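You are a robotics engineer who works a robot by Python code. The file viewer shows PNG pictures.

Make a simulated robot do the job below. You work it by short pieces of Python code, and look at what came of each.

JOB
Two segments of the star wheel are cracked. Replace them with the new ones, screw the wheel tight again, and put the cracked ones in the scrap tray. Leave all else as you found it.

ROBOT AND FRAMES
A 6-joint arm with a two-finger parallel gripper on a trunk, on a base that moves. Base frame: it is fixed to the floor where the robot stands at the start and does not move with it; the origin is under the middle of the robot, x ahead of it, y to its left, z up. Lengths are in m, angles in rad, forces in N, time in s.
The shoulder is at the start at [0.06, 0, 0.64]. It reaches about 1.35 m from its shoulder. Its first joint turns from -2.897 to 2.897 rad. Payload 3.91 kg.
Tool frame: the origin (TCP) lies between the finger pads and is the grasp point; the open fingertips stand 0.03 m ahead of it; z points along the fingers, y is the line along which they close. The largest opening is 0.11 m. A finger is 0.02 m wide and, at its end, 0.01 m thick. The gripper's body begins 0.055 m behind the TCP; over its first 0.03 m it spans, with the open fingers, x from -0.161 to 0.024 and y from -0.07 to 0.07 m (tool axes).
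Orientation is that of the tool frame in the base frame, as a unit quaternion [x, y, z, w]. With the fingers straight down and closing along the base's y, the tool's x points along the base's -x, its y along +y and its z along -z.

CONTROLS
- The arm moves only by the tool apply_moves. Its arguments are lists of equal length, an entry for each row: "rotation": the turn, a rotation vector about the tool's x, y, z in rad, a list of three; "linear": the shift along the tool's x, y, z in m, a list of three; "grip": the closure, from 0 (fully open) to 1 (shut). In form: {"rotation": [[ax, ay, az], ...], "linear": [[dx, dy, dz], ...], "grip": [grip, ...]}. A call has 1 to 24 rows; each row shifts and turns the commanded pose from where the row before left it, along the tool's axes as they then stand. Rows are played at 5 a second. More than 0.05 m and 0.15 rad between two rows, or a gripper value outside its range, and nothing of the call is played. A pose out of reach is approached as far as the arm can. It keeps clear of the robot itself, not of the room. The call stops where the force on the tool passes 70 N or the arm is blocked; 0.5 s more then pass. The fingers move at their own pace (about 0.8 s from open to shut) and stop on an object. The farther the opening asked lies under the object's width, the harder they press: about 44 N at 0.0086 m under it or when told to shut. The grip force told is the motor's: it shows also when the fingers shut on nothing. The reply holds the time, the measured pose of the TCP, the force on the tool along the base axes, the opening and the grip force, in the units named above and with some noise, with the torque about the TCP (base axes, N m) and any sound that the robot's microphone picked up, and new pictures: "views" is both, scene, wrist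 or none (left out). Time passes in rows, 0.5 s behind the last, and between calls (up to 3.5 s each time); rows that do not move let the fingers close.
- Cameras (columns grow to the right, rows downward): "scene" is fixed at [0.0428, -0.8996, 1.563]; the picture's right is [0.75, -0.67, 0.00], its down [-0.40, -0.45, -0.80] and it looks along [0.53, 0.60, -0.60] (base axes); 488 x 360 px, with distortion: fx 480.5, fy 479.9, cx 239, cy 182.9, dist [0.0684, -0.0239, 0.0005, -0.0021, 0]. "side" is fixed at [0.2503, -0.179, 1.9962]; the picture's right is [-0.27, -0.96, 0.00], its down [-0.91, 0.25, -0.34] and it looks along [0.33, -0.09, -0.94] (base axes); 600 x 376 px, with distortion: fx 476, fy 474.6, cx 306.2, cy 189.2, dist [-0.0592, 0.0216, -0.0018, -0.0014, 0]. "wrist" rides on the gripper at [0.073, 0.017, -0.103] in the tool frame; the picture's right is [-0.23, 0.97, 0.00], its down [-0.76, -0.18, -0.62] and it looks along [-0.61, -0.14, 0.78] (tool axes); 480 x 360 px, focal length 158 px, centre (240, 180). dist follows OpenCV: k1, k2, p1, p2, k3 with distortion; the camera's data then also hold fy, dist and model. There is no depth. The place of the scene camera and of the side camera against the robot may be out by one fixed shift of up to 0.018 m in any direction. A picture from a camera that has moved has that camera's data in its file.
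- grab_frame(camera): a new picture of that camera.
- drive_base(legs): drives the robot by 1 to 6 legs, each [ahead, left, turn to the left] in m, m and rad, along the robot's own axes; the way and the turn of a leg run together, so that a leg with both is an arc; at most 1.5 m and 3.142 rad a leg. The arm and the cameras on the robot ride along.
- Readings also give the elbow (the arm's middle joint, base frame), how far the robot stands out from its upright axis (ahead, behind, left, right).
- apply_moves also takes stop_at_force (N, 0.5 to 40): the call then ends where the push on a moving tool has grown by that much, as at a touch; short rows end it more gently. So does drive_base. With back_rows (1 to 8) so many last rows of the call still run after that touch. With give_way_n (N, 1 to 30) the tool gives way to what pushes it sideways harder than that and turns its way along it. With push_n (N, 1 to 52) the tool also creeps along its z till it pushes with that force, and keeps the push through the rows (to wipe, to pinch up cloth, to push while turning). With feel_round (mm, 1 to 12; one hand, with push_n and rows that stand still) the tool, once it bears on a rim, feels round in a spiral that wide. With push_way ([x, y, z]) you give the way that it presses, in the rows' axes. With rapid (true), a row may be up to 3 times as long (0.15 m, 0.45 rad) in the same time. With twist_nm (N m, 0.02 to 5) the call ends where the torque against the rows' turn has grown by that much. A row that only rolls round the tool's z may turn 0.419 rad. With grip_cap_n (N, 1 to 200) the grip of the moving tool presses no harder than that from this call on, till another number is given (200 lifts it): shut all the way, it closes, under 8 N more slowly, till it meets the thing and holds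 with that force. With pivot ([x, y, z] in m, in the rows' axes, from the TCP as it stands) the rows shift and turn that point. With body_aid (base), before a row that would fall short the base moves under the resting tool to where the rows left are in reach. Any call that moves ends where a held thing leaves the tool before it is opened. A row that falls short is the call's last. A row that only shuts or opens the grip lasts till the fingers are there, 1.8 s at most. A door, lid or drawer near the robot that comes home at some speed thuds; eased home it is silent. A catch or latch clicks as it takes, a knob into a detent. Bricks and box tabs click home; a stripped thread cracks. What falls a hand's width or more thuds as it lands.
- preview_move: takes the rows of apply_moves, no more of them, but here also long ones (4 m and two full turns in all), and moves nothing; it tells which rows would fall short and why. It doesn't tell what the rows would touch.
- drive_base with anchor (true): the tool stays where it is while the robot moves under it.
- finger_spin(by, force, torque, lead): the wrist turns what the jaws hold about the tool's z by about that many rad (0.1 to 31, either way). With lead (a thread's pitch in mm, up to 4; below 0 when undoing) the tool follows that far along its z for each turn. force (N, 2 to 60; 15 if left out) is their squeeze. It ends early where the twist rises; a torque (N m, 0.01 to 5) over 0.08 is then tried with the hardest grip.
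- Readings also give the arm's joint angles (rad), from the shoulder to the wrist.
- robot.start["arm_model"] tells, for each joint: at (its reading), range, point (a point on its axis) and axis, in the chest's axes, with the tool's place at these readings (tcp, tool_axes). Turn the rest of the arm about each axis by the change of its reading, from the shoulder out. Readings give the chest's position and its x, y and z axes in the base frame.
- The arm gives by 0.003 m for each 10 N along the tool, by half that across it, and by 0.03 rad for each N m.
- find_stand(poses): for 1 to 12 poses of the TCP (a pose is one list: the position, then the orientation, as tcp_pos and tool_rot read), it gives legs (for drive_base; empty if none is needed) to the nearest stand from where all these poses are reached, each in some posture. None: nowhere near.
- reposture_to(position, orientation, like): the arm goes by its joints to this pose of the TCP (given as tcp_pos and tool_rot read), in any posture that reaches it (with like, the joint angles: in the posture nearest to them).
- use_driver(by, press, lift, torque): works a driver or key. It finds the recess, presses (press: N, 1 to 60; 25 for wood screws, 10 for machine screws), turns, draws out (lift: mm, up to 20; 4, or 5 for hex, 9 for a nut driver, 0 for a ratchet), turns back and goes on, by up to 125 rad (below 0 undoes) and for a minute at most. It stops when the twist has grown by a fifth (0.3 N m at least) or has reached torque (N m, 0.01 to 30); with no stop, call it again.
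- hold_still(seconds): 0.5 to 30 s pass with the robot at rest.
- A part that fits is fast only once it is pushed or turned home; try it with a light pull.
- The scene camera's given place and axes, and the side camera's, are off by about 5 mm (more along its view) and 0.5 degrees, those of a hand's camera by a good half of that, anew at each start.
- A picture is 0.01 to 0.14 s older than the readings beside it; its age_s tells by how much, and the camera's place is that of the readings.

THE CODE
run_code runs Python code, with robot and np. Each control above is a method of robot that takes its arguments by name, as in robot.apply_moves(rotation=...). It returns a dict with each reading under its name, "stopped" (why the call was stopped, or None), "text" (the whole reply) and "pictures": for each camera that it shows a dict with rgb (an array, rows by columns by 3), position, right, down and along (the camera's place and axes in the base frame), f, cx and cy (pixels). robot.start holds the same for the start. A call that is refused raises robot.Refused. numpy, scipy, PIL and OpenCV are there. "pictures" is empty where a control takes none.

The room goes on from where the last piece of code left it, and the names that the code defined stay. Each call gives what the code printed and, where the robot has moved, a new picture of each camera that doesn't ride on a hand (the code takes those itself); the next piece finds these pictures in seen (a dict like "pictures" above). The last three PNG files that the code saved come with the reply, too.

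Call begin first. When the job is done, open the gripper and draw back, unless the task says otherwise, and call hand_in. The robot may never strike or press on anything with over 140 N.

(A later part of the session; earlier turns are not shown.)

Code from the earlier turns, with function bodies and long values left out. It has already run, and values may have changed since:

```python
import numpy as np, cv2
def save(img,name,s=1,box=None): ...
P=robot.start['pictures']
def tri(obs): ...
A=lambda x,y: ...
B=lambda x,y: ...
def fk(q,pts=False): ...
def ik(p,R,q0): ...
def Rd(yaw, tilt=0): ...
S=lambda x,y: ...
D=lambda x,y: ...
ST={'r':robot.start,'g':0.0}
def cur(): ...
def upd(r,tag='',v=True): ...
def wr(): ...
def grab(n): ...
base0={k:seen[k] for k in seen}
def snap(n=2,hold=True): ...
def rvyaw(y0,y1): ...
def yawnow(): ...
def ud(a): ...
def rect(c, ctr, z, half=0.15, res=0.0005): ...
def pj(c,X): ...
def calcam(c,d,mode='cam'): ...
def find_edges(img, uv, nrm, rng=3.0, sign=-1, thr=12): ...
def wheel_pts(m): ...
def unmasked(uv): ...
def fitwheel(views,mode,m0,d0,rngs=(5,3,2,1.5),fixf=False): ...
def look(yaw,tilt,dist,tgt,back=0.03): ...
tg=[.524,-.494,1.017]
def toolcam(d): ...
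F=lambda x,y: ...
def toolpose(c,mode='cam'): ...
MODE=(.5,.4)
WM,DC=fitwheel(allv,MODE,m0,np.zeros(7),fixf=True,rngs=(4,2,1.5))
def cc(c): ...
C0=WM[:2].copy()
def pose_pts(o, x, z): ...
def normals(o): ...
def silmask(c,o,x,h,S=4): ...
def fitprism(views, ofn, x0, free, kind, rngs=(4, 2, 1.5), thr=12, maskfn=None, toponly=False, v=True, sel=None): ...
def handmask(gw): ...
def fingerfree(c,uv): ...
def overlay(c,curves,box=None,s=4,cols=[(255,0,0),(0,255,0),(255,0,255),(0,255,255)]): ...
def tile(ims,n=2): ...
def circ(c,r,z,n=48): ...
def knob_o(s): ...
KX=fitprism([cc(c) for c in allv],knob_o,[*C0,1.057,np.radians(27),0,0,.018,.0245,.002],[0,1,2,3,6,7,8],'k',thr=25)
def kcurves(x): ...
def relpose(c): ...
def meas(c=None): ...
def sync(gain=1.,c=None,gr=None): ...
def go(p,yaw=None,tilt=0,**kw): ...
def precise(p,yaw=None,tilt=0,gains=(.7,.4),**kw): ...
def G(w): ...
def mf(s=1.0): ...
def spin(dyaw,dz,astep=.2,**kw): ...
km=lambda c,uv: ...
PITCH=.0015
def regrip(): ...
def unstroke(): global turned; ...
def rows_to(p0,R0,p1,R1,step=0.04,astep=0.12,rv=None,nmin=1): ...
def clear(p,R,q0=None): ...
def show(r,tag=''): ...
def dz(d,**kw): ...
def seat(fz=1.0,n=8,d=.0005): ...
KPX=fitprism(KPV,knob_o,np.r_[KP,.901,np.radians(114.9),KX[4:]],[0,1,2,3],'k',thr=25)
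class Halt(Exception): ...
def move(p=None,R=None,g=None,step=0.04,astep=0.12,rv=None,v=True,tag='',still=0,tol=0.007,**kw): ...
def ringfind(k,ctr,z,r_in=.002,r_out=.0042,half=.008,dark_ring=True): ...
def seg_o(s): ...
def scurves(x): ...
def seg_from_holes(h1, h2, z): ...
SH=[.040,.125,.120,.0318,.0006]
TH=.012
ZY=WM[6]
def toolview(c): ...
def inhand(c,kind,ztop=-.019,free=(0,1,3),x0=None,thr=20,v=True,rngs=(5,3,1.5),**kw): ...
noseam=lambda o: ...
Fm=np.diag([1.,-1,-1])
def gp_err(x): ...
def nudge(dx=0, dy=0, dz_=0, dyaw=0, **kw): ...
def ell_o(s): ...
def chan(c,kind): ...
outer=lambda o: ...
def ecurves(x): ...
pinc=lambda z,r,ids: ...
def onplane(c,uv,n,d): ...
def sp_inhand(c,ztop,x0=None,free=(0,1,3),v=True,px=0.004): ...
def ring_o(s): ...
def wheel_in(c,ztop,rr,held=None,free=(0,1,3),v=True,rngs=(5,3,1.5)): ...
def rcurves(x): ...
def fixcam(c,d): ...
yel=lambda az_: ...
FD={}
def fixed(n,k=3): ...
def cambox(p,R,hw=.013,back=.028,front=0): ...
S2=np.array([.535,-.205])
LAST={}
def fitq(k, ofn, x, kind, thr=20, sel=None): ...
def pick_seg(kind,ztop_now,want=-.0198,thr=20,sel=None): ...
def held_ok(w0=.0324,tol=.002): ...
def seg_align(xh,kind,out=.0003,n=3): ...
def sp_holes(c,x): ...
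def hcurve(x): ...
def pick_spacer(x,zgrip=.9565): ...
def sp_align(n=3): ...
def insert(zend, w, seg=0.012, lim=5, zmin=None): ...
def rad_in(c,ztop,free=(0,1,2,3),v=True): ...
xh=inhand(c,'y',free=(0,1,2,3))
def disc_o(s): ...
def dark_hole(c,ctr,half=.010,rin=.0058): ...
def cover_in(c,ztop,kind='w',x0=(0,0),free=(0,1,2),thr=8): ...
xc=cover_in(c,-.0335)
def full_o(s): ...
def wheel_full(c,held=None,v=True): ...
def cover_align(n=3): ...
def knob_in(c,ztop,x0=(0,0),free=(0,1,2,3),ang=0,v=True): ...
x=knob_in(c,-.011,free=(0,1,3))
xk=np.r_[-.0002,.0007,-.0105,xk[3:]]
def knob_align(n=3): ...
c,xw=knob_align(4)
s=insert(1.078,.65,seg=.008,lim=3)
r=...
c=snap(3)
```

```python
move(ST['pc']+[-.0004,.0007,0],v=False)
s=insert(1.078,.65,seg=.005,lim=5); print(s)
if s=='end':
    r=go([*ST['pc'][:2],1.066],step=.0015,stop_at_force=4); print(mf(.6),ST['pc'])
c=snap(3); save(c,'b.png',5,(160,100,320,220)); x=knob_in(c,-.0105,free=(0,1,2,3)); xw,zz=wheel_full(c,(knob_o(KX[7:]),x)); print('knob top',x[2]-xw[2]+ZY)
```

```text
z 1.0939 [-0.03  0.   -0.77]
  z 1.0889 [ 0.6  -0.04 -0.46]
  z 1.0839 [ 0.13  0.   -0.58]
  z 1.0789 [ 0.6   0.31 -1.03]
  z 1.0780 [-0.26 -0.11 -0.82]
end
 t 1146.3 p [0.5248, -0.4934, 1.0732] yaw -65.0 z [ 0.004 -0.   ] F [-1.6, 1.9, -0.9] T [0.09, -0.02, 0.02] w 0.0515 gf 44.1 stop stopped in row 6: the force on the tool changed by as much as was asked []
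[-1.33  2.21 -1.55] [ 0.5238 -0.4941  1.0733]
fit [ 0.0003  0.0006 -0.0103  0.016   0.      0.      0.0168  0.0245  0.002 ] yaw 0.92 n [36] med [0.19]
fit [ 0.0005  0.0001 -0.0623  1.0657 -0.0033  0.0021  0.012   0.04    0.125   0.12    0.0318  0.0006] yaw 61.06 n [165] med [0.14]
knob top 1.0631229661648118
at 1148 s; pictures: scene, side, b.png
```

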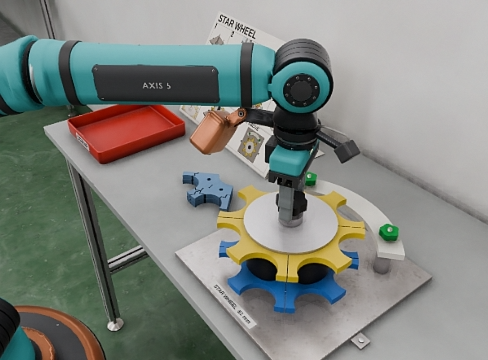

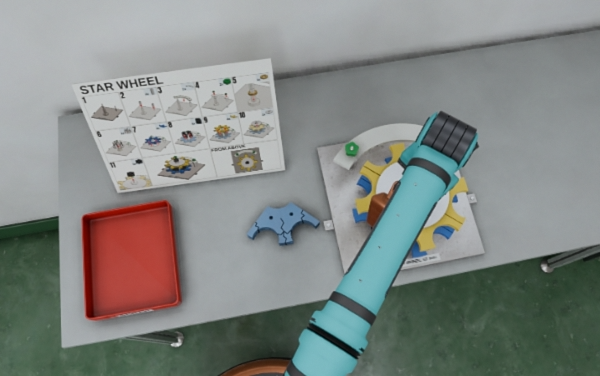

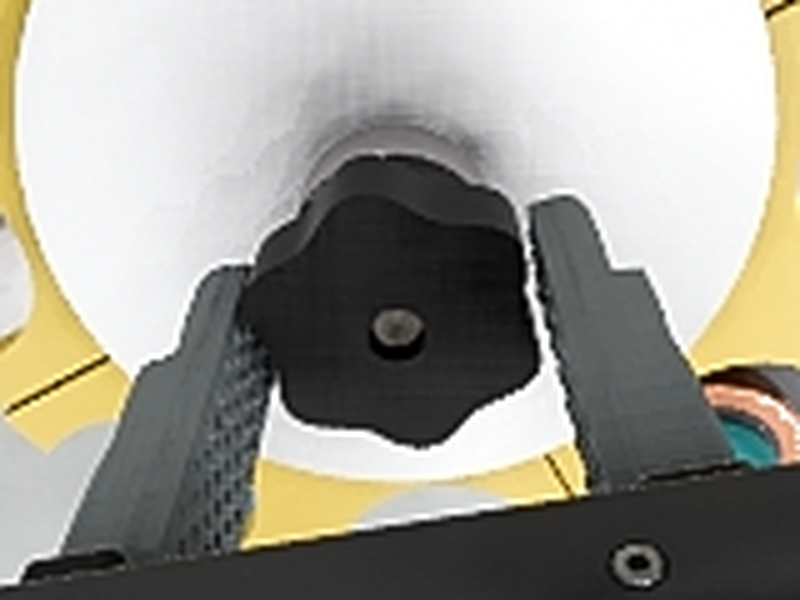

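```python
move(ST['pc']+[-.0002,.0003,-.0015],v=False); print(mf(.6))
tin=0
for i in range(5):
    r=spin(-60,-PITCH/6,astep=.1,twist_nm=.5,tag='in'); tin+=60
    if r['stopped']: break
f0=mf(.6); dz(.0035,step=.001,v=False); f1=mf(.8); dz(-.0025,step=.001,v=False); print(f0,f1,mf(.6))
c=snap(3); x=knob_in(c,-.0105,free=(0,1,2,3)); xw,zz=wheel_full(c,(knob_o(KX[7:]),x)); print('knob top',x[2]-xw[2]+ZY)
```

```text
[ 1.43 -0.91  1.86]
in t 1151.6 p [0.5243, -0.4933, 1.073] yaw -124.6 z [ 0.003 -0.005] F [2.1, -1.9, 4.8] T [-0.03, -0.03, 0.04] w 0.0515 gf 43.8 stop None []
in t 1154.3 p [0.5239, -0.4947, 1.0728] yaw 175.4 z [-0.004 -0.002] F [-1.1, 1.9, 4.2] T [0.01, 0.02, 0.02] w 0.0515 gf 43.7 stop None []
in t 1157.0 p [0.5242, -0.4943, 1.0726] yaw 115.5 z [-0.004  0.   ] F [-0.8, 2.4, 3.0] T [0.01, -0.01, 0.05] w 0.0515 gf 44.4 stop None []
in t 1159.7 p [0.5245, -0.4946, 1.0736] yaw 55.4 z [-0.002  0.004] F [4.3, 2.1, 4.7] T [-0.01, 0.03, 0.07] w 0.0515 gf 43.8 stop None []
in t 1162.4 p [0.5247, -0.495, 1.0734] yaw -4.5 z [0.002 0.002] F [5.4, -0.2, 3.3] T [0.2, -0.19, 0.02] w 0.0515 gf 44.1 stop None []
[4.87 0.7  4.05] [ 3.59  1.75 -3.41] [4.84 0.66 1.19]
fit [ 0.0004  0.0006 -0.0097  0.014   0.      0.      0.0168  0.0245  0.002 ] yaw 0.80 n [37] med [0.17]
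fit [ 0.0002 -0.0003 -0.0609  0.011  -0.0025  0.0006  0.012   0.04    0.125   0.12    0.0318  0.0006] yaw 0.63 n [171] med [0.11]
knob top 1.0623834607634026
at 1167 s; pictures: scene, side
```

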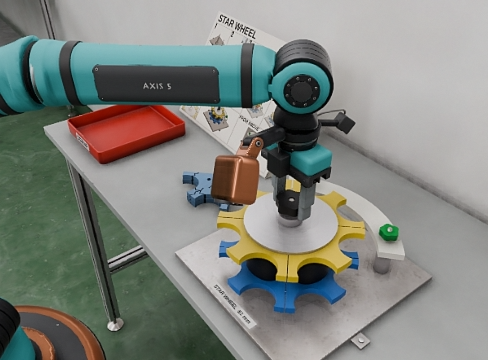

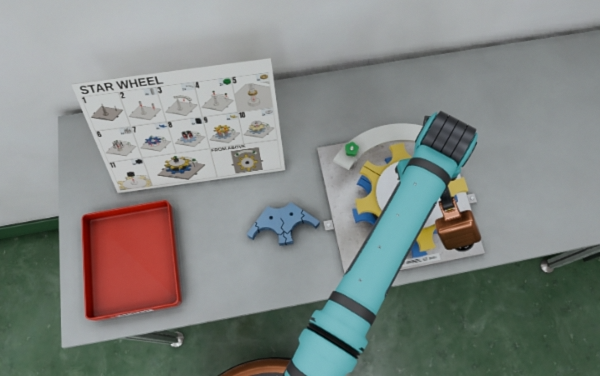

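```python
def back_and_regrip():
    move(g=G(.07),still=3,v=False)
    spin(294.9-ST['yaw'] if False else 300,0,astep=.3,v=False)
    c=snap(2); xw,zz=wheel_full(c,(knob_o(KX[7:]),xk),v=False)
    x=knob_in(c,xw[2]+KX[2]+max(0,.0062-PITCH*tin/360)-ZY,free=(0,1,3),v=False); x2=knob_in(c,x[2],x0=x[:2],v=False)
    print('   knob in tool',x[:3],'ang %.1f'%np.degrees(x[3]),'top %.4f'%(x2[2]-xw[2]+ZY))
    if np.hypot(x[0],x[1]-.0006)>.0006: nudge(x[0],x[1]-.0006,0,0,v=False)
    move(g=1,still=5,v=False); held_ok(.0513)
done=False
for k_ in range(5):
    back_and_regrip(); dz(-.0005,v=False)
    for i in range(5):
        y0=ST['yaw']; r=spin(-60,-PITCH/6,astep=.1,twist_nm=.3,v=False); tin+=y0-ST['yaw']
        if r['stopped']: done=True; break
    print('turned in',tin,'F',mf(.6),'T',ST['r']['torque'],'z',ST['r']['tcp_pos'][2])
    if done: break
    dz(.0005,v=False)
c=snap(3); x=knob_in(c,-.0105,free=(0,1,2,3)); xw,zz=wheel_full(c,(knob_o(KX[7:]),x)); print('knob top',x[2]-xw[2]+ZY,ST['yaw']); save(c,'a.png',5,(160,100,320,220))
```

```text
knob in tool [ 0.0012  0.0015 -0.0093] ang 0.8 top 1.0612
turned in 600.0 F [-1.9   1.47  1.11] T [0.02, -0.01, 0.05] z 1.0706
   knob in tool [-0.0008  0.0002 -0.0093] ang 1.1 top 1.0603
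turned in 900.0 F [-2.22  2.61  1.5 ] T [0.14, -0.22, 0.06] z 1.0686
   knob in tool [ 0.      0.0008 -0.0092] ang 0.9 top 1.0588
turned in 1200.0 F [ 1.99 -1.11  1.8 ] T [-0.27, -0.21, -0.03] z 1.0677
   knob in tool [ 0.0006  0.0008 -0.009 ] ang 0.9 top 1.0577
turned in 1500.0 F [-2.1   1.92  4.07] T [0.03, -0.02, 0.16] z 1.067
   knob in tool [-0.0006  0.0006 -0.0087] ang 1.5 top 1.0569
 t 1270.7 p [0.524, -0.4942, 1.0656] yaw -117.3 z [-0.001 -0.003] F [-1.6, 2.8, 1.6] T [0.06, -0.14, -0.21] w 0.0512 gf 44.0 stop stopped in row 11: the torque grew by the amount asked; the commanded pose is now the measured one []
turned in 1552.0679941615538 F [-0.98  3.14  2.03] T [-0.03, 0.09, -0.04] z 1.0656
fit [-0.0001  0.0006 -0.0091  0.0421  0.      0.      0.0168  0.0245  0.002 ] yaw 2.41 n [44] med [0.09]
fit [ 0.0001  0.0004 -0.0545  1.9537  0.0003  0.0038  0.012   0.04    0.125   0.12    0.0318  0.0006] yaw 111.94 n [161] med [0.21]
knob top 1.0566839727986816 242.8320058384463
at 1272 s; pictures: scene, side, a.png
```

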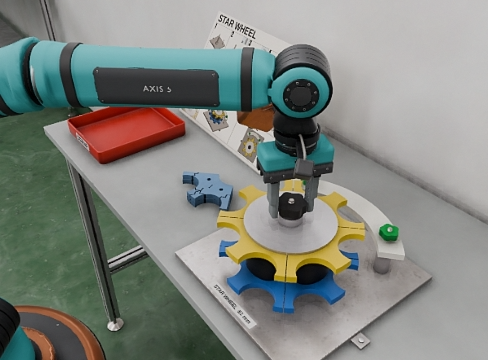

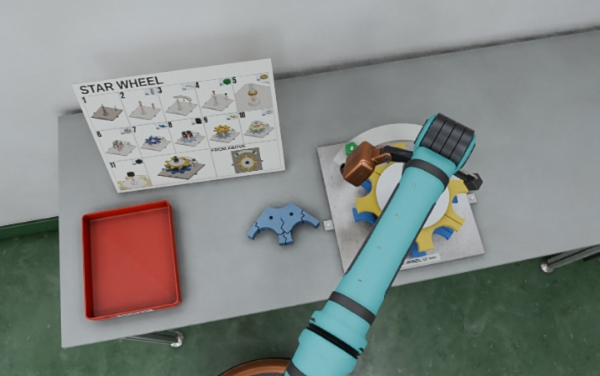

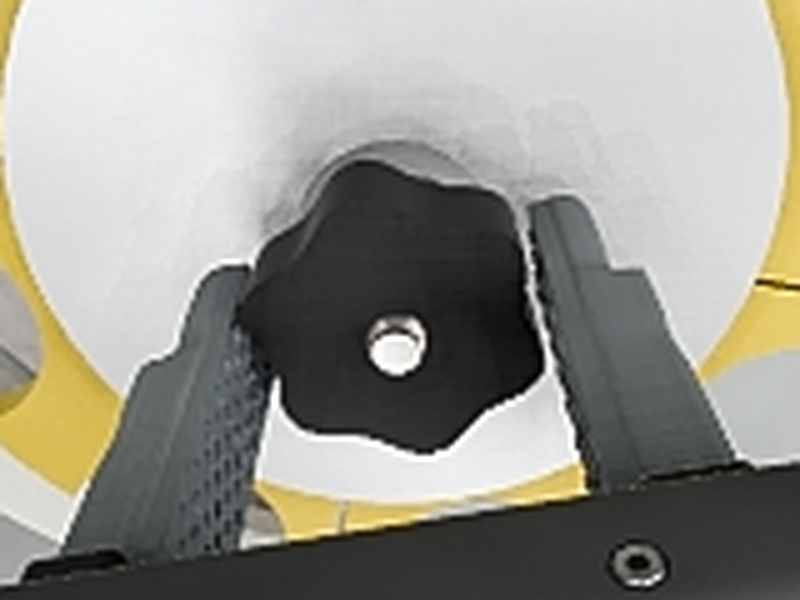

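```python
def ksl():
    c=snap(2); x=knob_in(c,-.0091,free=(0,1,3),v=False,ang=LAST.get('ka',2)); LAST['ka']=np.degrees(x[3]); return LAST['ka']
for i in range(14):
    r=spin(-2,0,astep=.02,v=False,still=1); T=r['torque'][2]
    a=ksl(); print('yaw %.1f'%yawnow(),'Tz',T,ST['r']['torque'][2],'knob in hand %.1f'%a,'knob abs %.1f'%(yawnow()+a),'F',ST['r']['ft_force'])
    if abs(T)>1.0: break
```

```text
yaw -117.6 Tz 0.44 0.53 knob in hand 2.4 knob abs -115.2 F [-4.1, 4.4, 4.1]
yaw -119.5 Tz 0.71 0.64 knob in hand 3.9 knob abs -115.6 F [0.2, -0.7, -0.3]
yaw -121.8 Tz 0.61 0.6 knob in hand 6.6 knob abs -115.2 F [3.0, -1.0, 0.5]
yaw -124.2 Tz 0.44 0.37 knob in hand 8.8 knob abs -115.4 F [1.1, 3.5, 0.1]
yaw -126.1 Tz 0.29 0.25 knob in hand 10.8 knob abs -115.3 F [-2.8, -0.1, 1.9]
yaw -128.0 Tz 0.35 0.38 knob in hand 13.0 knob abs -115.0 F [-1.1, 2.2, 1.0]
yaw -129.2 Tz 0.84 0.82 knob in hand 13.8 knob abs -115.4 F [-2.2, 1.8, 1.8]
Traceback (most recent call last):
  File "code78", line 5, in <module>
    r=spin(-2,0,astep=.02,v=False,still=1); T=r['torque'][2]
  File "code20", line 6, in spin
    r=move(ST['pc']+[0,0,dz],R,rv=np.array([0,0,-np.radians(dyaw)]),astep=astep if abs(dz)<1e-9 else min(astep,.149),**kw)
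  File "code28", line 24, in move
    if e>tol or ea>.04: sync(1.); raise Halt('off by %.4f %.3f at %s'%(e,ea,r['tcp_pos']))
                                  ^^^^^^^^^^^^^^^^^^^^^^^^^^^^^^^^^^^^^^^^^^^^^^^^^^^^^^^^
Halt: off by 0.0021 0.047 at [0.5239, -0.4956, 1.0653]
at 1282 s; pictures: scene, side
```

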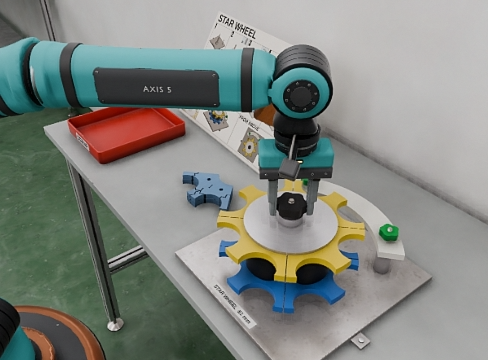

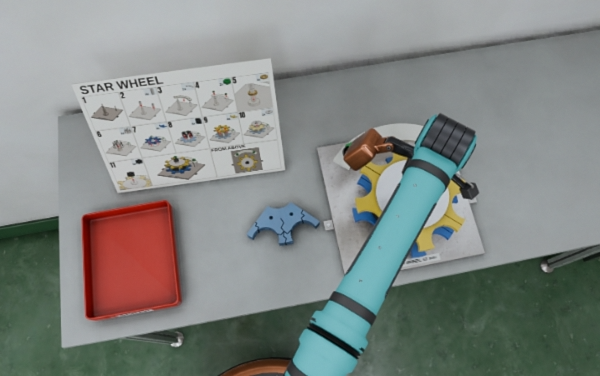

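```python
mf(.6); show(ST['r']); a=ksl(); print('knob abs',yawnow()+a)
ST['yaw']=yawnow()%360
move(g=G(.075),still=4,tag='open')
sync(1.); r=dz(.05,step=.006,stop_at_force=4,v=False); assert not r['stopped']
EV=[]
for y,z,off in [(265,1.13,.02),(175,1.13,.01),(85,1.13,.02),(-5,1.13,.02)]:
    go([*(C0-off*ud(y)),z],y,g=G(.1),v=False); sync(.5); EV.append(snap())
for y,t in [(40,25),(130,-25),(175,-30),(220,-25)]:
    p,R=look(y,t,0.15,tg); go(p,y,t,v=False); EV.append(snap())
m,d=fitwheel(EV,MODE,WM,DC,fixf=True,rngs=(3,1.5)); print('was',WM)
x=fitprism([cc(c) for c in EV],knob_o,np.r_[KX[:3],np.radians(4.7),KX[4:]],[0,1,2,3],'k',thr=25); print('was',KX)
save(tile([k['rgb'][:200,80:400] for k in EV[4:]]),'a.png',2.2)
```

```text
t 1283.1 p [0.5239, -0.4956, 1.0653] yaw -130.7 z [-0.003  0.001] F [-4.3, 1.9, 1.1] T [0.07, 0.08, 1.16] w 0.05 gf 37.6 stop None ['mean force: [-3.74, 1.2, 1.23]']
knob abs -115.29746532175349
open t 1285.3 p [0.5238, -0.4953, 1.0654] yaw -130.6 z [-0.003  0.003] F [-0.4, 0.0, 0.1] T [0.03, 0.01, -0.01] w 0.0749 gf 0.1 stop None ['mean force: [-0.46, 0.31, 0.03]']
(0.5, 0.4) med [0.42 0.24 0.12 0.24 0.15 0.18 0.16 0.23] 
 m [ 0.5253 -0.4943  1.0154  0.0819  0.5248 -0.4943  1.01   -0.0793  0.1274  0.1223  0.0323] -4.543787210129324 
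 d [ 0.0011  0.0015 -0.0063  0.004   0.0052 -0.0081 -0.    ]
was [ 0.5244 -0.4942  1.0167  0.0804  0.5243 -0.4942  1.0112 -0.0883  0.125   0.12    0.0318]
fit [ 0.5247 -0.4941  1.056   0.0811  0.      0.      0.0168  0.0245  0.002 ] yaw 4.65 n [115, 119, 118, 119, 117, 110, 109, 117] med [0.77, 0.14, 0.16, 0.25, 0.38, 0.16, 0.26, 0.43]
was [ 0.5243 -0.4942  1.057   0.4341  0.      0.      0.0168  0.0245  0.002 ]
at 1316 s; pictures: scene, side, a.png
```

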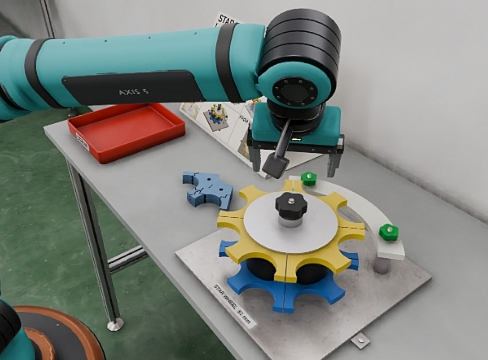

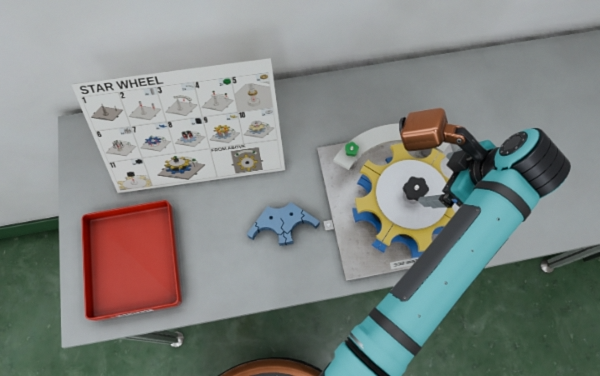

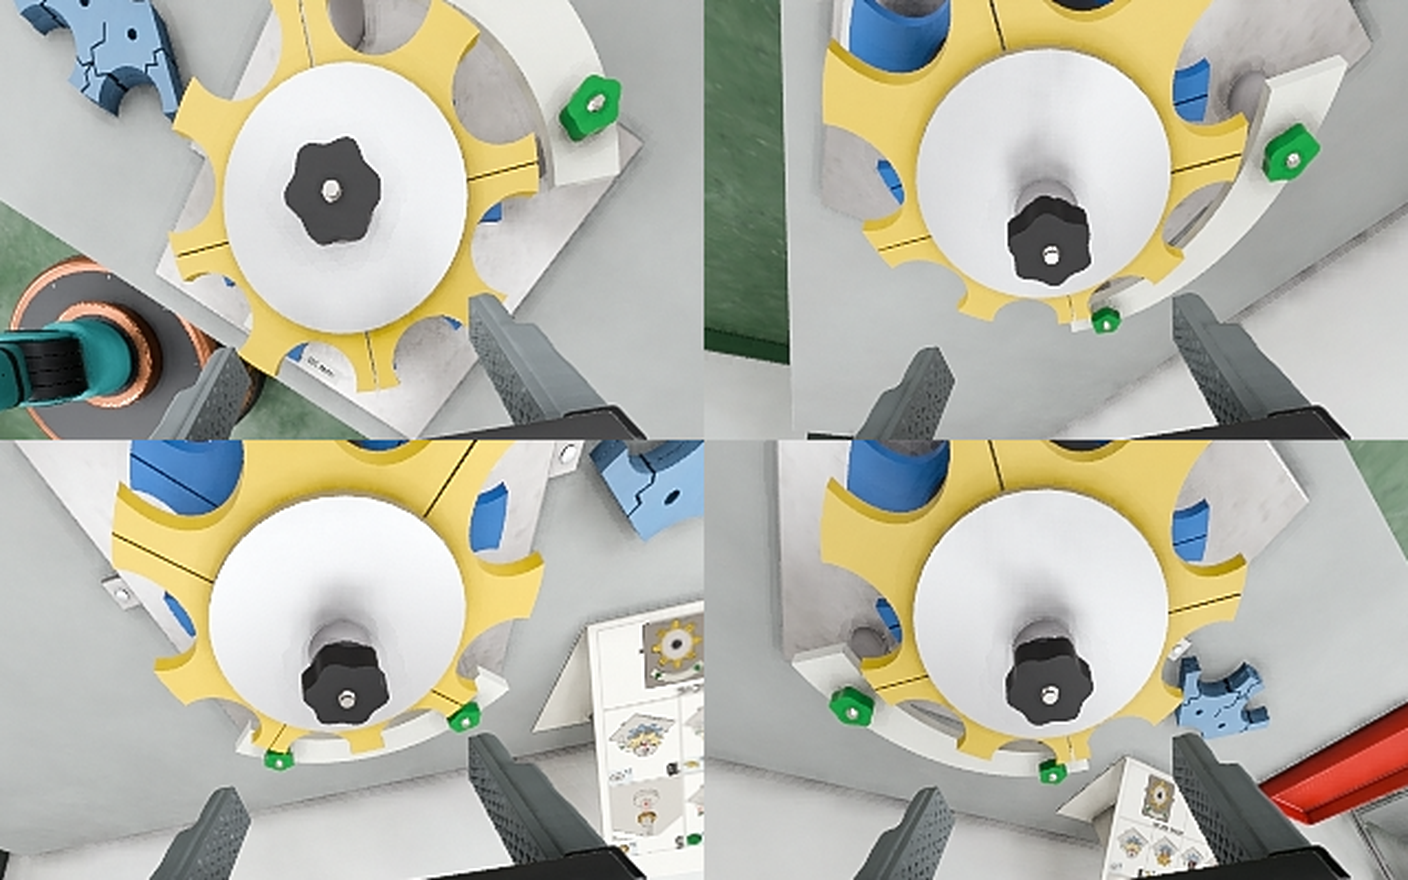

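```python
go([*C0,1.17],220,0,v=False); go([.5,-.15,1.13],220,v=False); go([.53,.10,1.10],265,v=False); sync(.7)
TVW=[]
for p,y in [([.56,.2,1.08],265),([.50,.15,1.08],355.5),([.52,.15,1.03],355.5)]:
    go(p,y,v=False); TVW.append(cc(snap()))
print(ST['r']['joint angles'])
save(tile([rect(TVW[0],(.573,.15),.92,half=.17,res=.0005),rect(TVW[1],(.573,.15),.92,half=.17,res=.0005),rect(TVW[0],(.573,.15),.883,half=.17,res=.0005),rect(fixcam(base0['side'],FD['side']),(.573,.15),.92,half=.17,res=.0005)]),'a.png')
save(fixcam(base0['scene'],FD['scene']),'b.png',8,(55,85,200,175))
```

```text
[-0.314, -0.194, 0.0, 1.836, 0.002, 1.492, -2.752]
at 1330 s; pictures: scene, side, a.png, b.png
```

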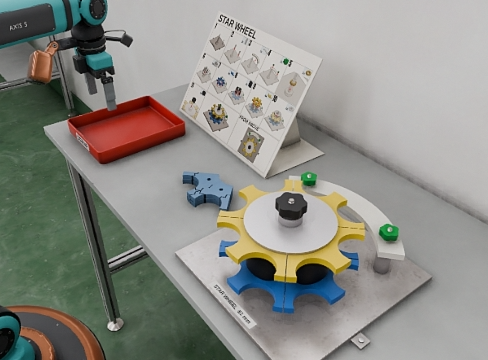

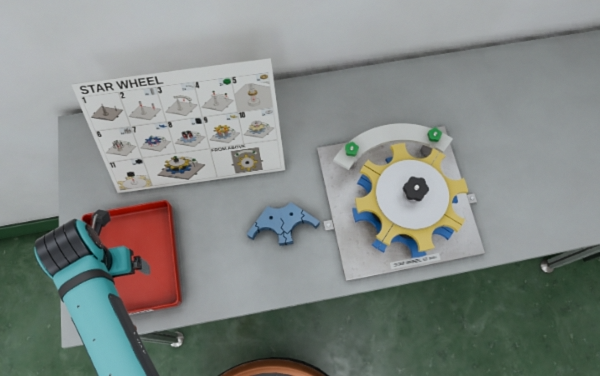

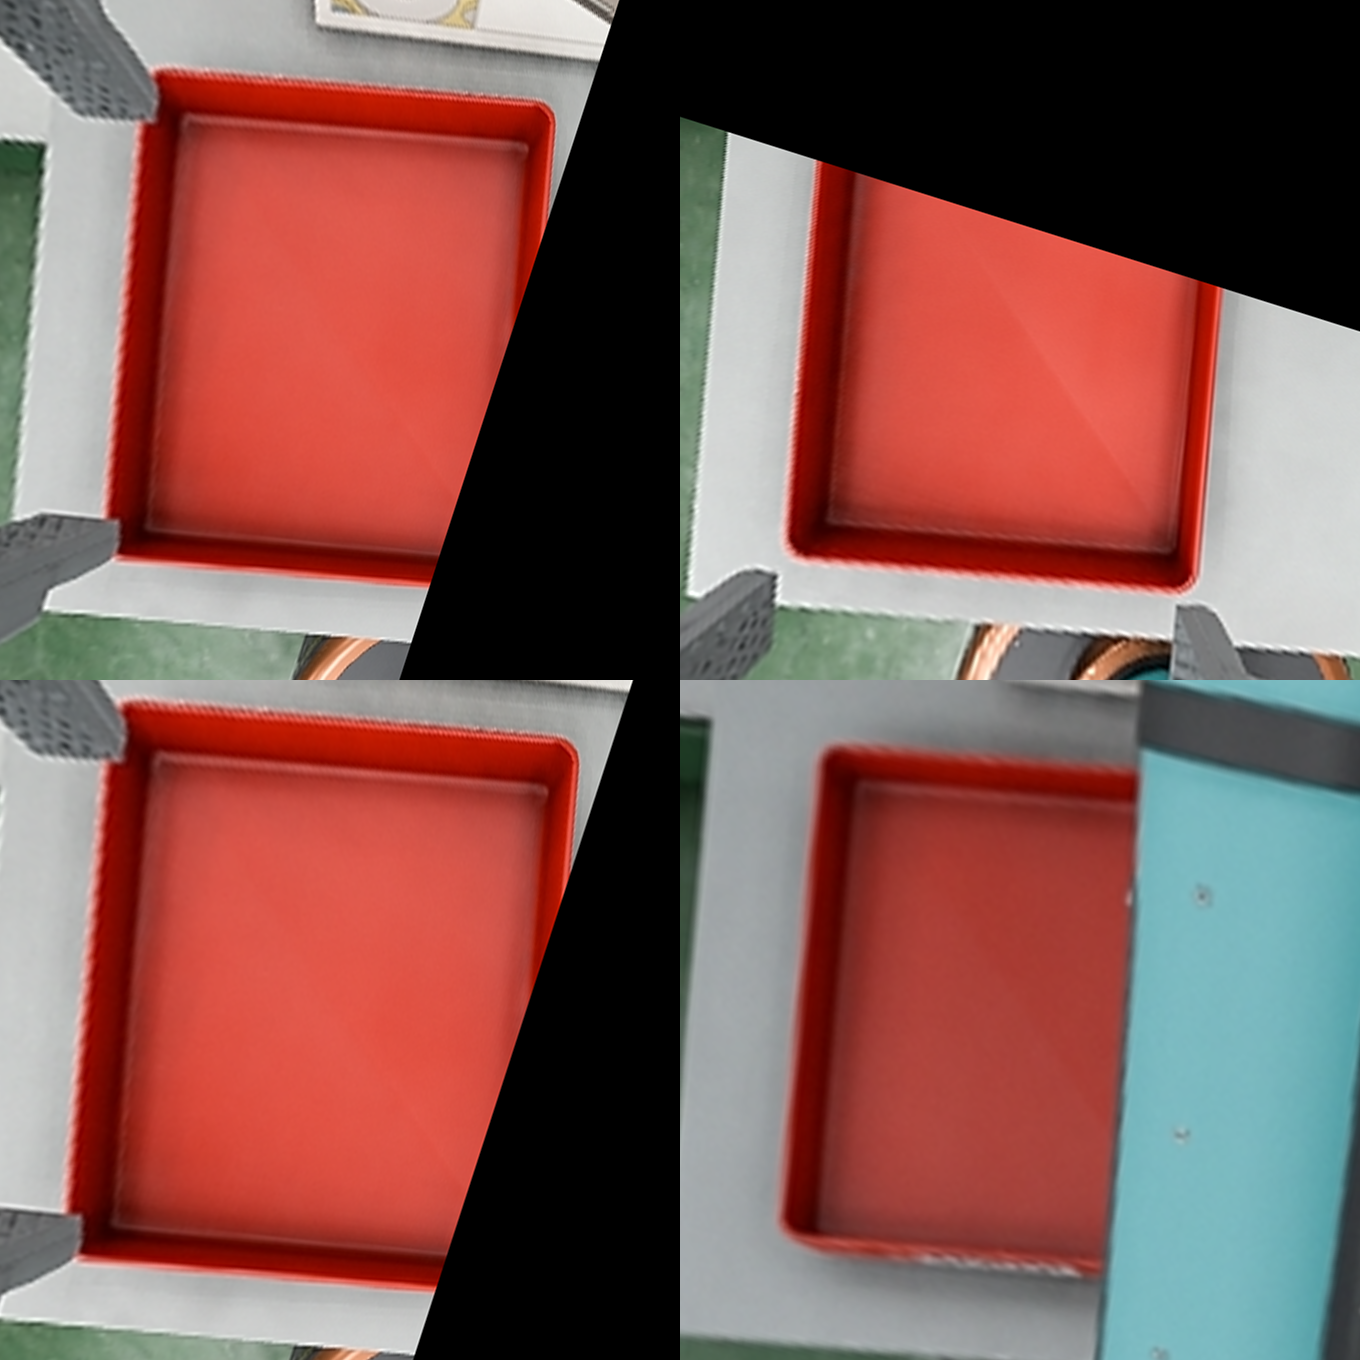

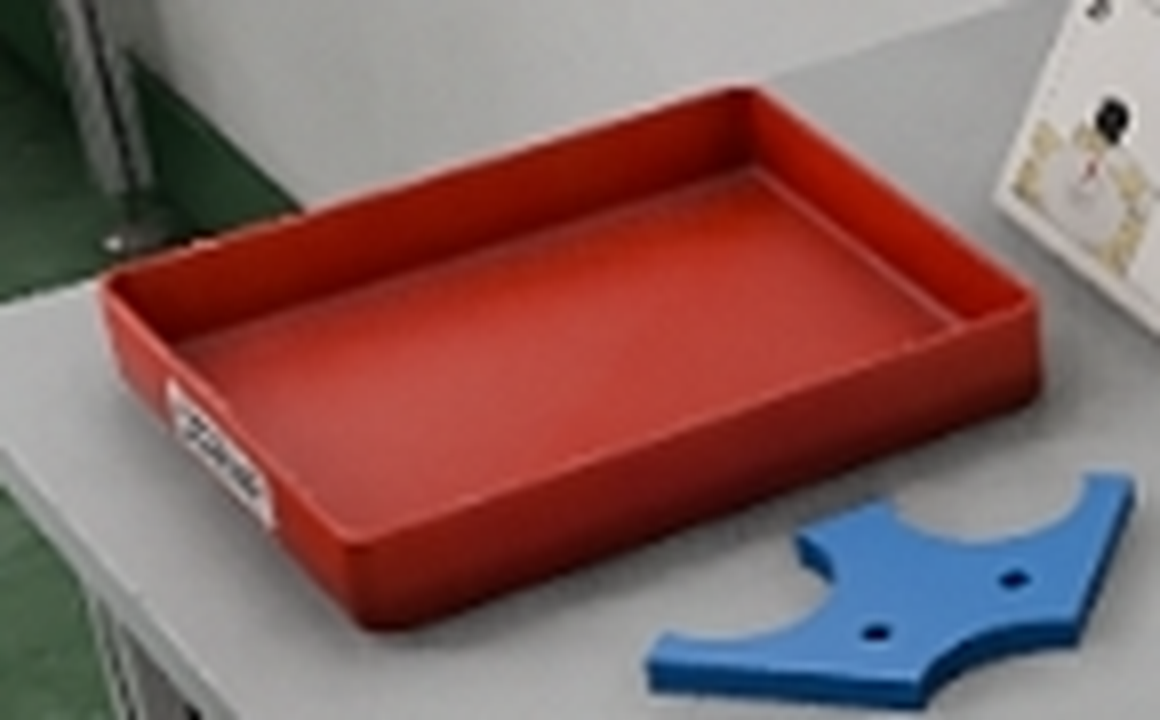

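```python
TCEN=np.array([.5785,.155]); U=ud(-5)
def to_stack(ztop):
    go([*ST['pc'][:2],1.08],g=G(.05),v=False); go([.5,.0,1.09],220,v=False); go([.5,-.12,1.09],90,v=False); go([*S2,1.07],-5,v=False); precise([*S2,ztop+.058],-5)
    c,xh=pick_seg('b',-.058,thr=15)
    dz(.01,step=.004,v=False); f=mf(.8); print(f); go([*S2,1.07],step=.03,v=False); held_ok()
    c=snap(); xh=inhand(c,'b',free=(0,1,2,3),thr=15); save(c,'a.png',2); return xh
def over_tray(s):
    t=TCEN+s*U
    go([.5,-.12,1.08],90,step=.03,astep=.1,v=False); go([.5,.02,1.08],220,step=.03,astep=.1,v=False); go([t[0]-.02,t[1],1.07],355,step=.03,astep=.1,v=False); held_ok()
    go([*t,1.02],step=.02,v=False); precise([*t,.965],355)
    c=snap(); k=cc(c); p,R=meas(c); Pw=p+pose_pts(seg_o(SH),xh,-TH)[0]@(R@Fm).T
    loc=np.c_[(Pw[:,:2]-TCEN)@U,(Pw[:,:2]-TCEN)@ud(85)]; print('in tray axes',loc.min(0),loc.max(0))
    rim=np.vstack([np.linspace(np.r_[TCEN+a*.1235*U+b*.103*ud(85),.92],np.r_[TCEN+a2*.1235*U+b2*.103*ud(85),.92],30) for (a,b),(a2,b2) in [((1,1),(1,-1)),((1,-1),(-1,-1)),((-1,-1),(-1,1)),((-1,1),(1,1))]])
    save(overlay(k,[rim,np.c_[Pw[:,:2],np.full(len(Pw),.883)]],box=(0,0,480,220),s=3),'b.png')
xh=to_stack(.9035); over_tray(.022)
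```

```text
before [ 0.0005  0.0013 -0.0572] -0.04 0.9324324324324325
mid [-0.0008  0.0006 -0.0369] -0.53 0.9444444444444444
down [-0.0006  0.0011 -0.0205] -0.54 0.9090909090909091
grip t 1353.0 p [0.5374, -0.2034, 0.9233] yaw -4.9 z [-0.    -0.008] F [0.2, 0.0, 1.0] T [-0.02, -0.04, 0.0] w 0.0327 gf 44.0 stop None ['mean force: [-0.32, -0.2, 0.47]']
held [-0.0007  0.0006 -0.0203] -0.2909933836051633
[-0.16  0.04 -0.79]
fit [ 0.1102  0.0001 -0.0207  3.1365  0.      0.      0.012   0.04    0.125   0.12    0.0318  0.0006] yaw 179.71 n [103] med [0.07]
in tray axes [ 0.0074 -0.0878] [0.1037 0.0881]
at 1377 s; pictures: scene, side, a.png, b.png
```

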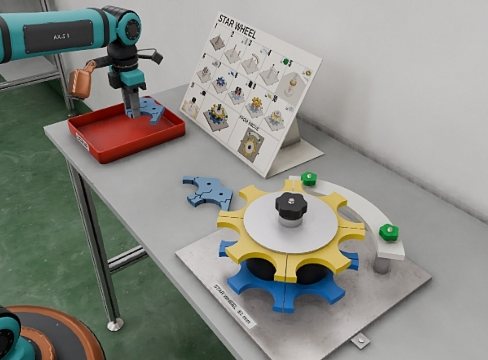

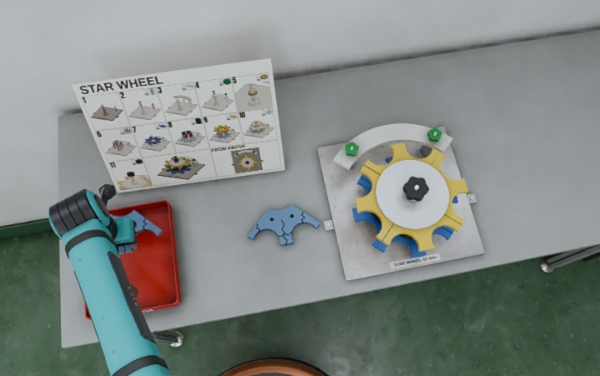

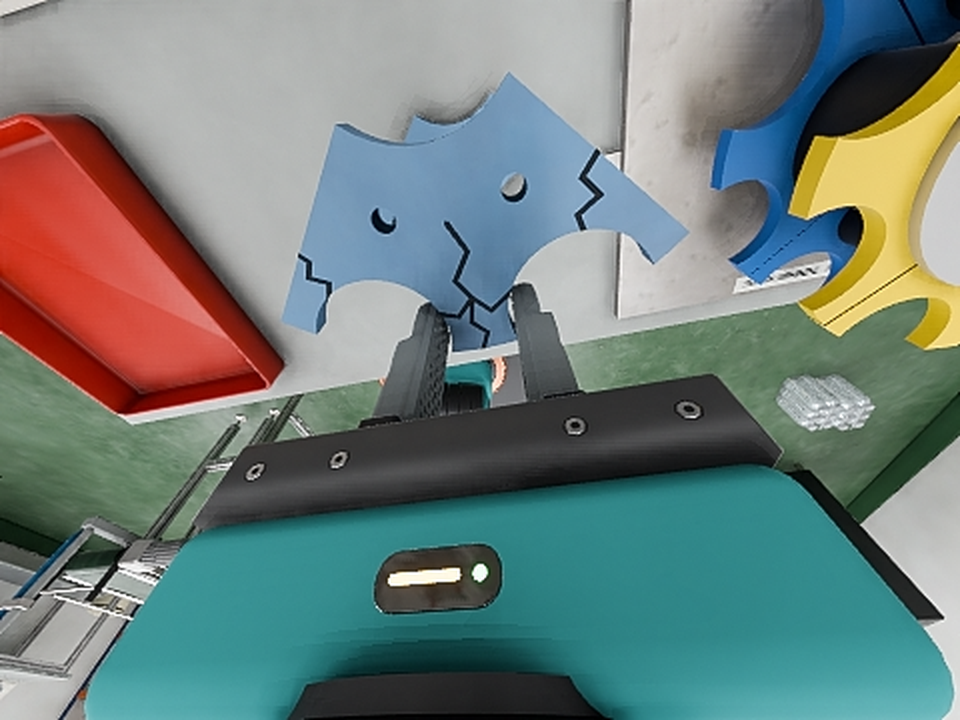

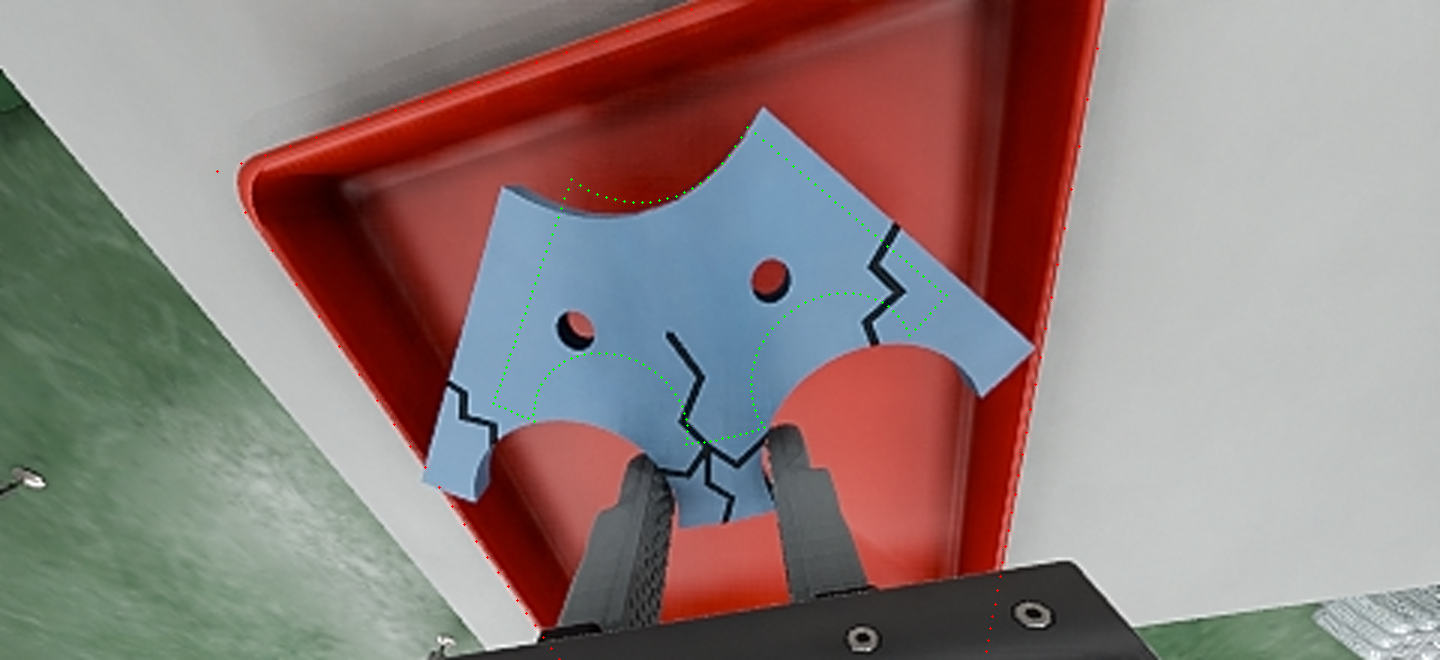

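```python
def put_tray():
    r=go([*ST['pc'][:2],.908],step=.004,stop_at_force=3); assert r['stopped'] and ST['pc'][2]<.921; seat(.5)
    move(g=G(.05),still=4,v=False); r=dz(.05,step=.006,stop_at_force=4,v=False); assert not r['stopped']
    c=snap(); save(c,'c.png',2)
put_tray()
xh=to_stack(.8915); over_tray(-.090)
```

```text
t 1380.9 p [0.6005, 0.1525, 0.9153] yaw -4.8 z [ 0.002 -0.002] F [-0.9, 0.2, -1.7] T [-0.02, 0.03, 0.02] w 0.0326 gf 43.6 stop stopped in row 15: the force on the tool changed by as much as was asked []
seat [ 0.68 -0.44  2.1 ] pc [0.6004 0.1531 0.9143] meas [0.601  0.1526 0.9155]
before [-0.0008 -0.0002 -0.0575] -0.18 0.9375
mid [-0.0004  0.0002 -0.0365] -0.23 0.9652777777777778
down [-0.0004  0.0004 -0.0204] -0.22 0.9375
grip t 1412.5 p [0.5358, -0.2041, 0.9117] yaw -4.9 z [ 0.008 -0.   ] F [0.0, 0.8, -0.1] T [-0.05, 0.0, 0.03] w 0.0324 gf 44.0 stop None ['mean force: [-0.04, -0.2, 0.2]']
held [-0.0005  0.0005 -0.0203] -0.3057902177303926
[-0.05 -0.32 -0.57]
fit [ 0.1104 -0.     -0.0208  3.1364  0.      0.      0.012   0.04    0.125   0.12    0.0318  0.0006] yaw 179.70 n [103] med [0.07]
in tray axes [-0.1051 -0.0871] [-0.0086  0.0889]
at 1436 s; pictures: scene, side, c.png, a.png, b.png
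```

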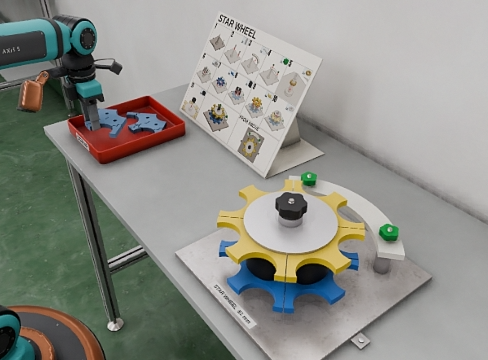

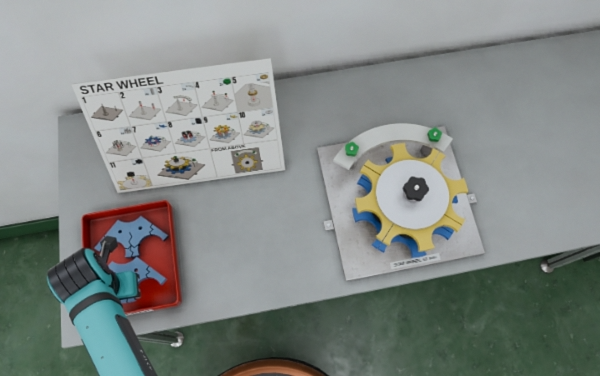

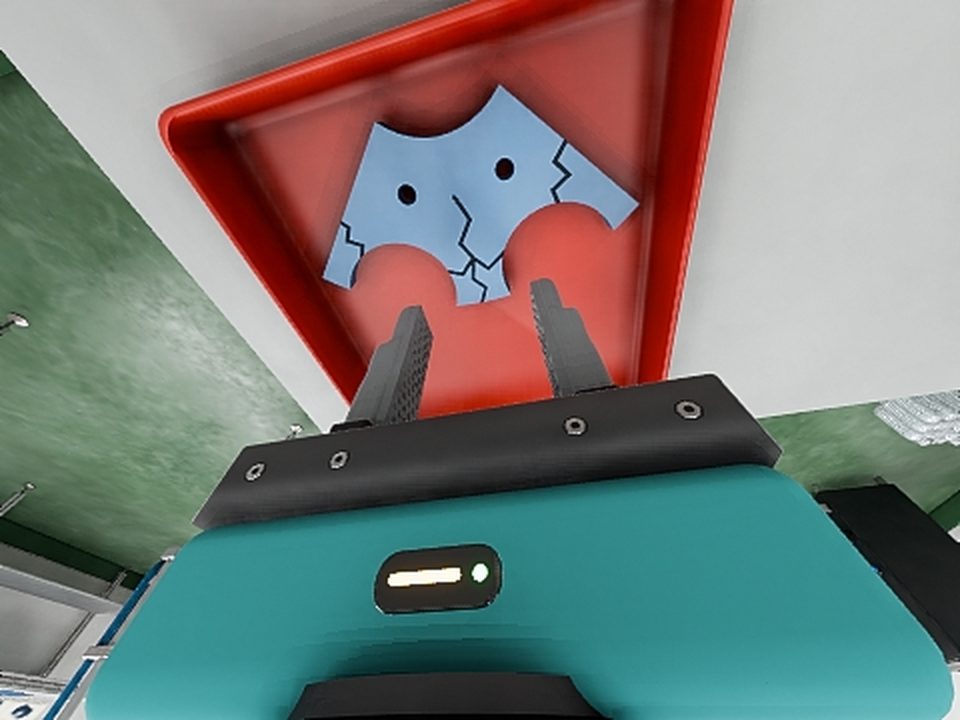

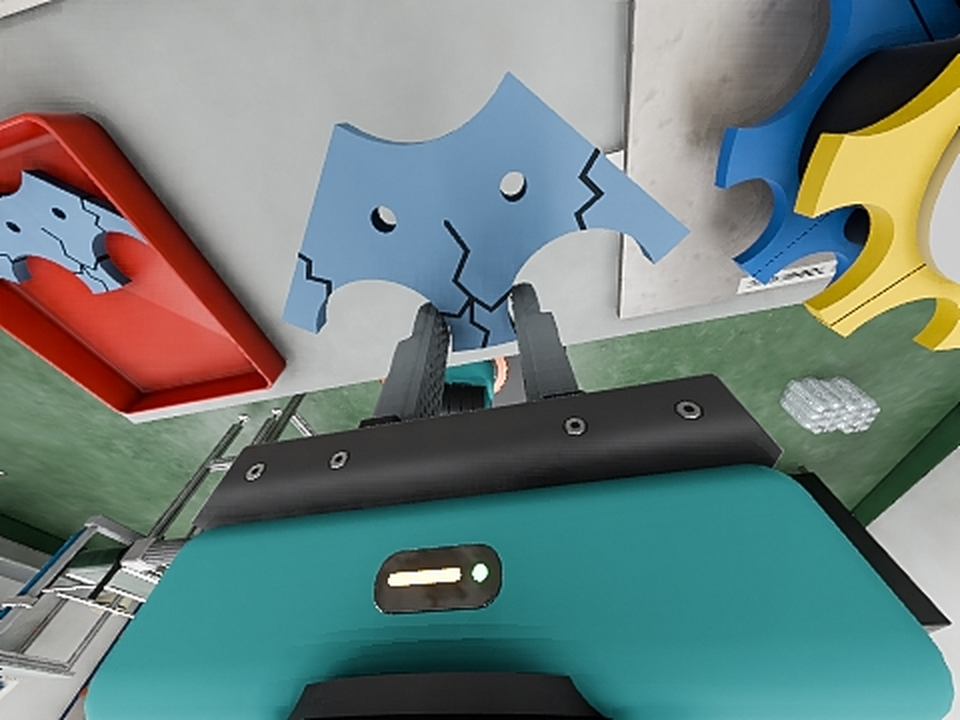

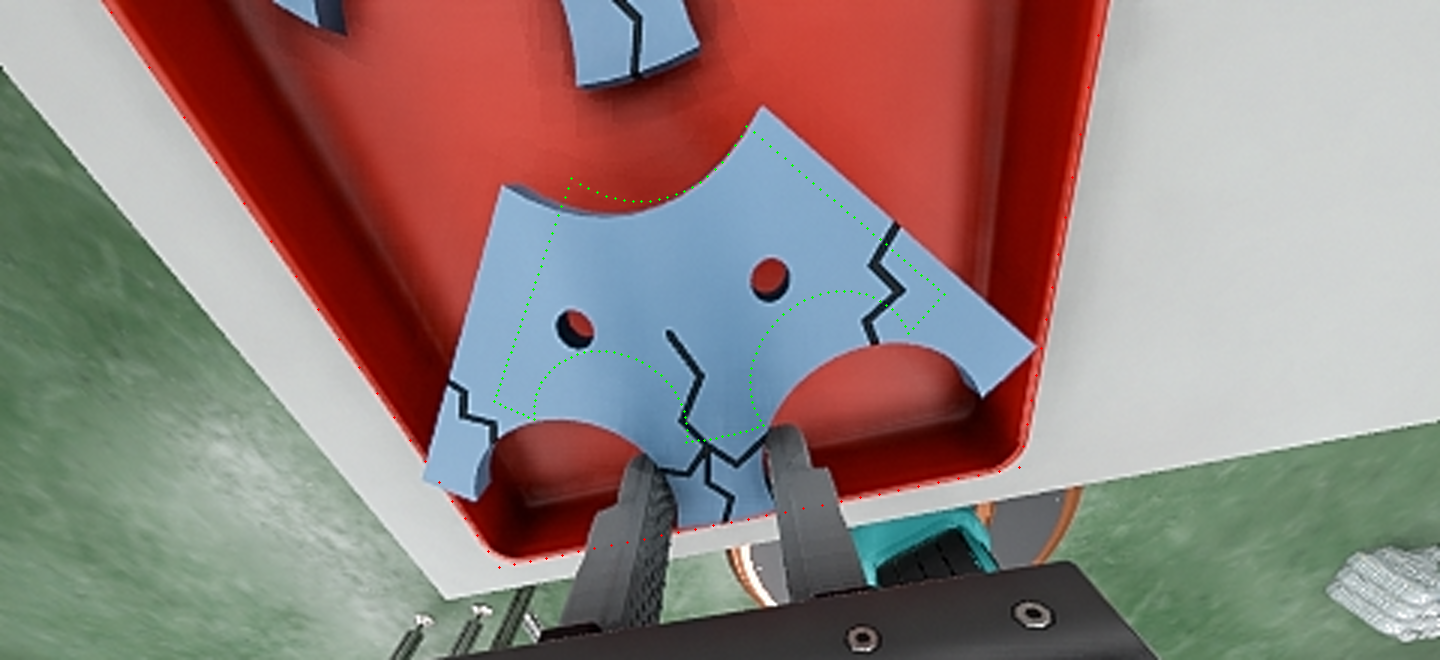

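```python
put_tray()
go([*ST['pc'][:2],1.12],g=0,v=False); go([.48,-.05,1.18],220,v=False); go([.36,-.42,1.2],180,v=False); go([.15,-.55,1.2],180)
upd(robot.hold_still(seconds=2))
s1,s2=fixed('scene'),fixed('side')
save(tile([cv2.resize(a[b[1]:b[3],b[0]:b[2]],None,fx=3,fy=3,interpolation=cv2.INTER_CUBIC) for a,b in [(P['scene']['rgb'],(200,160,430,330)),(s1['rgb'],(200,160,430,330))]]),'a.png')
save(np.vstack([P['side']['rgb'][50:330,60:540],s2['rgb'][50:330,60:540]]),'b.png',2.2)
```

```text
t 1439.5 p [0.4887, 0.1631, 0.9158] yaw -4.8 z [ 0.006 -0.   ] F [0.6, 0.1, 0.3] T [-0.05, 0.0, 0.0] w 0.0323 gf 43.9 stop stopped in row 15: the force on the tool changed by as much as was asked []
seat [-0.11  0.35  0.81] pc [0.4888 0.1628 0.9161] meas [0.4884 0.1632 0.9161]
 t 1455.9 p [0.1526, -0.5508, 1.1974] yaw -179.9 z [0.002 0.   ] F [-0.1, -0.3, -0.1] T [0.0, 0.01, -0.01] w 0.1095 gf 0.1 stop None []
 t 1457.9 p [0.1526, -0.5511, 1.1971] yaw -179.9 z [-0.     0.002] F [-0.3, -0.7, -0.2] T [0.02, -0.01, 0.01] w 0.1095 gf 0.0 stop None ['mean force: [0.02, -0.1, -0.04]']
at 1458 s; pictures: scene, side, c.png, a.png, b.png
```

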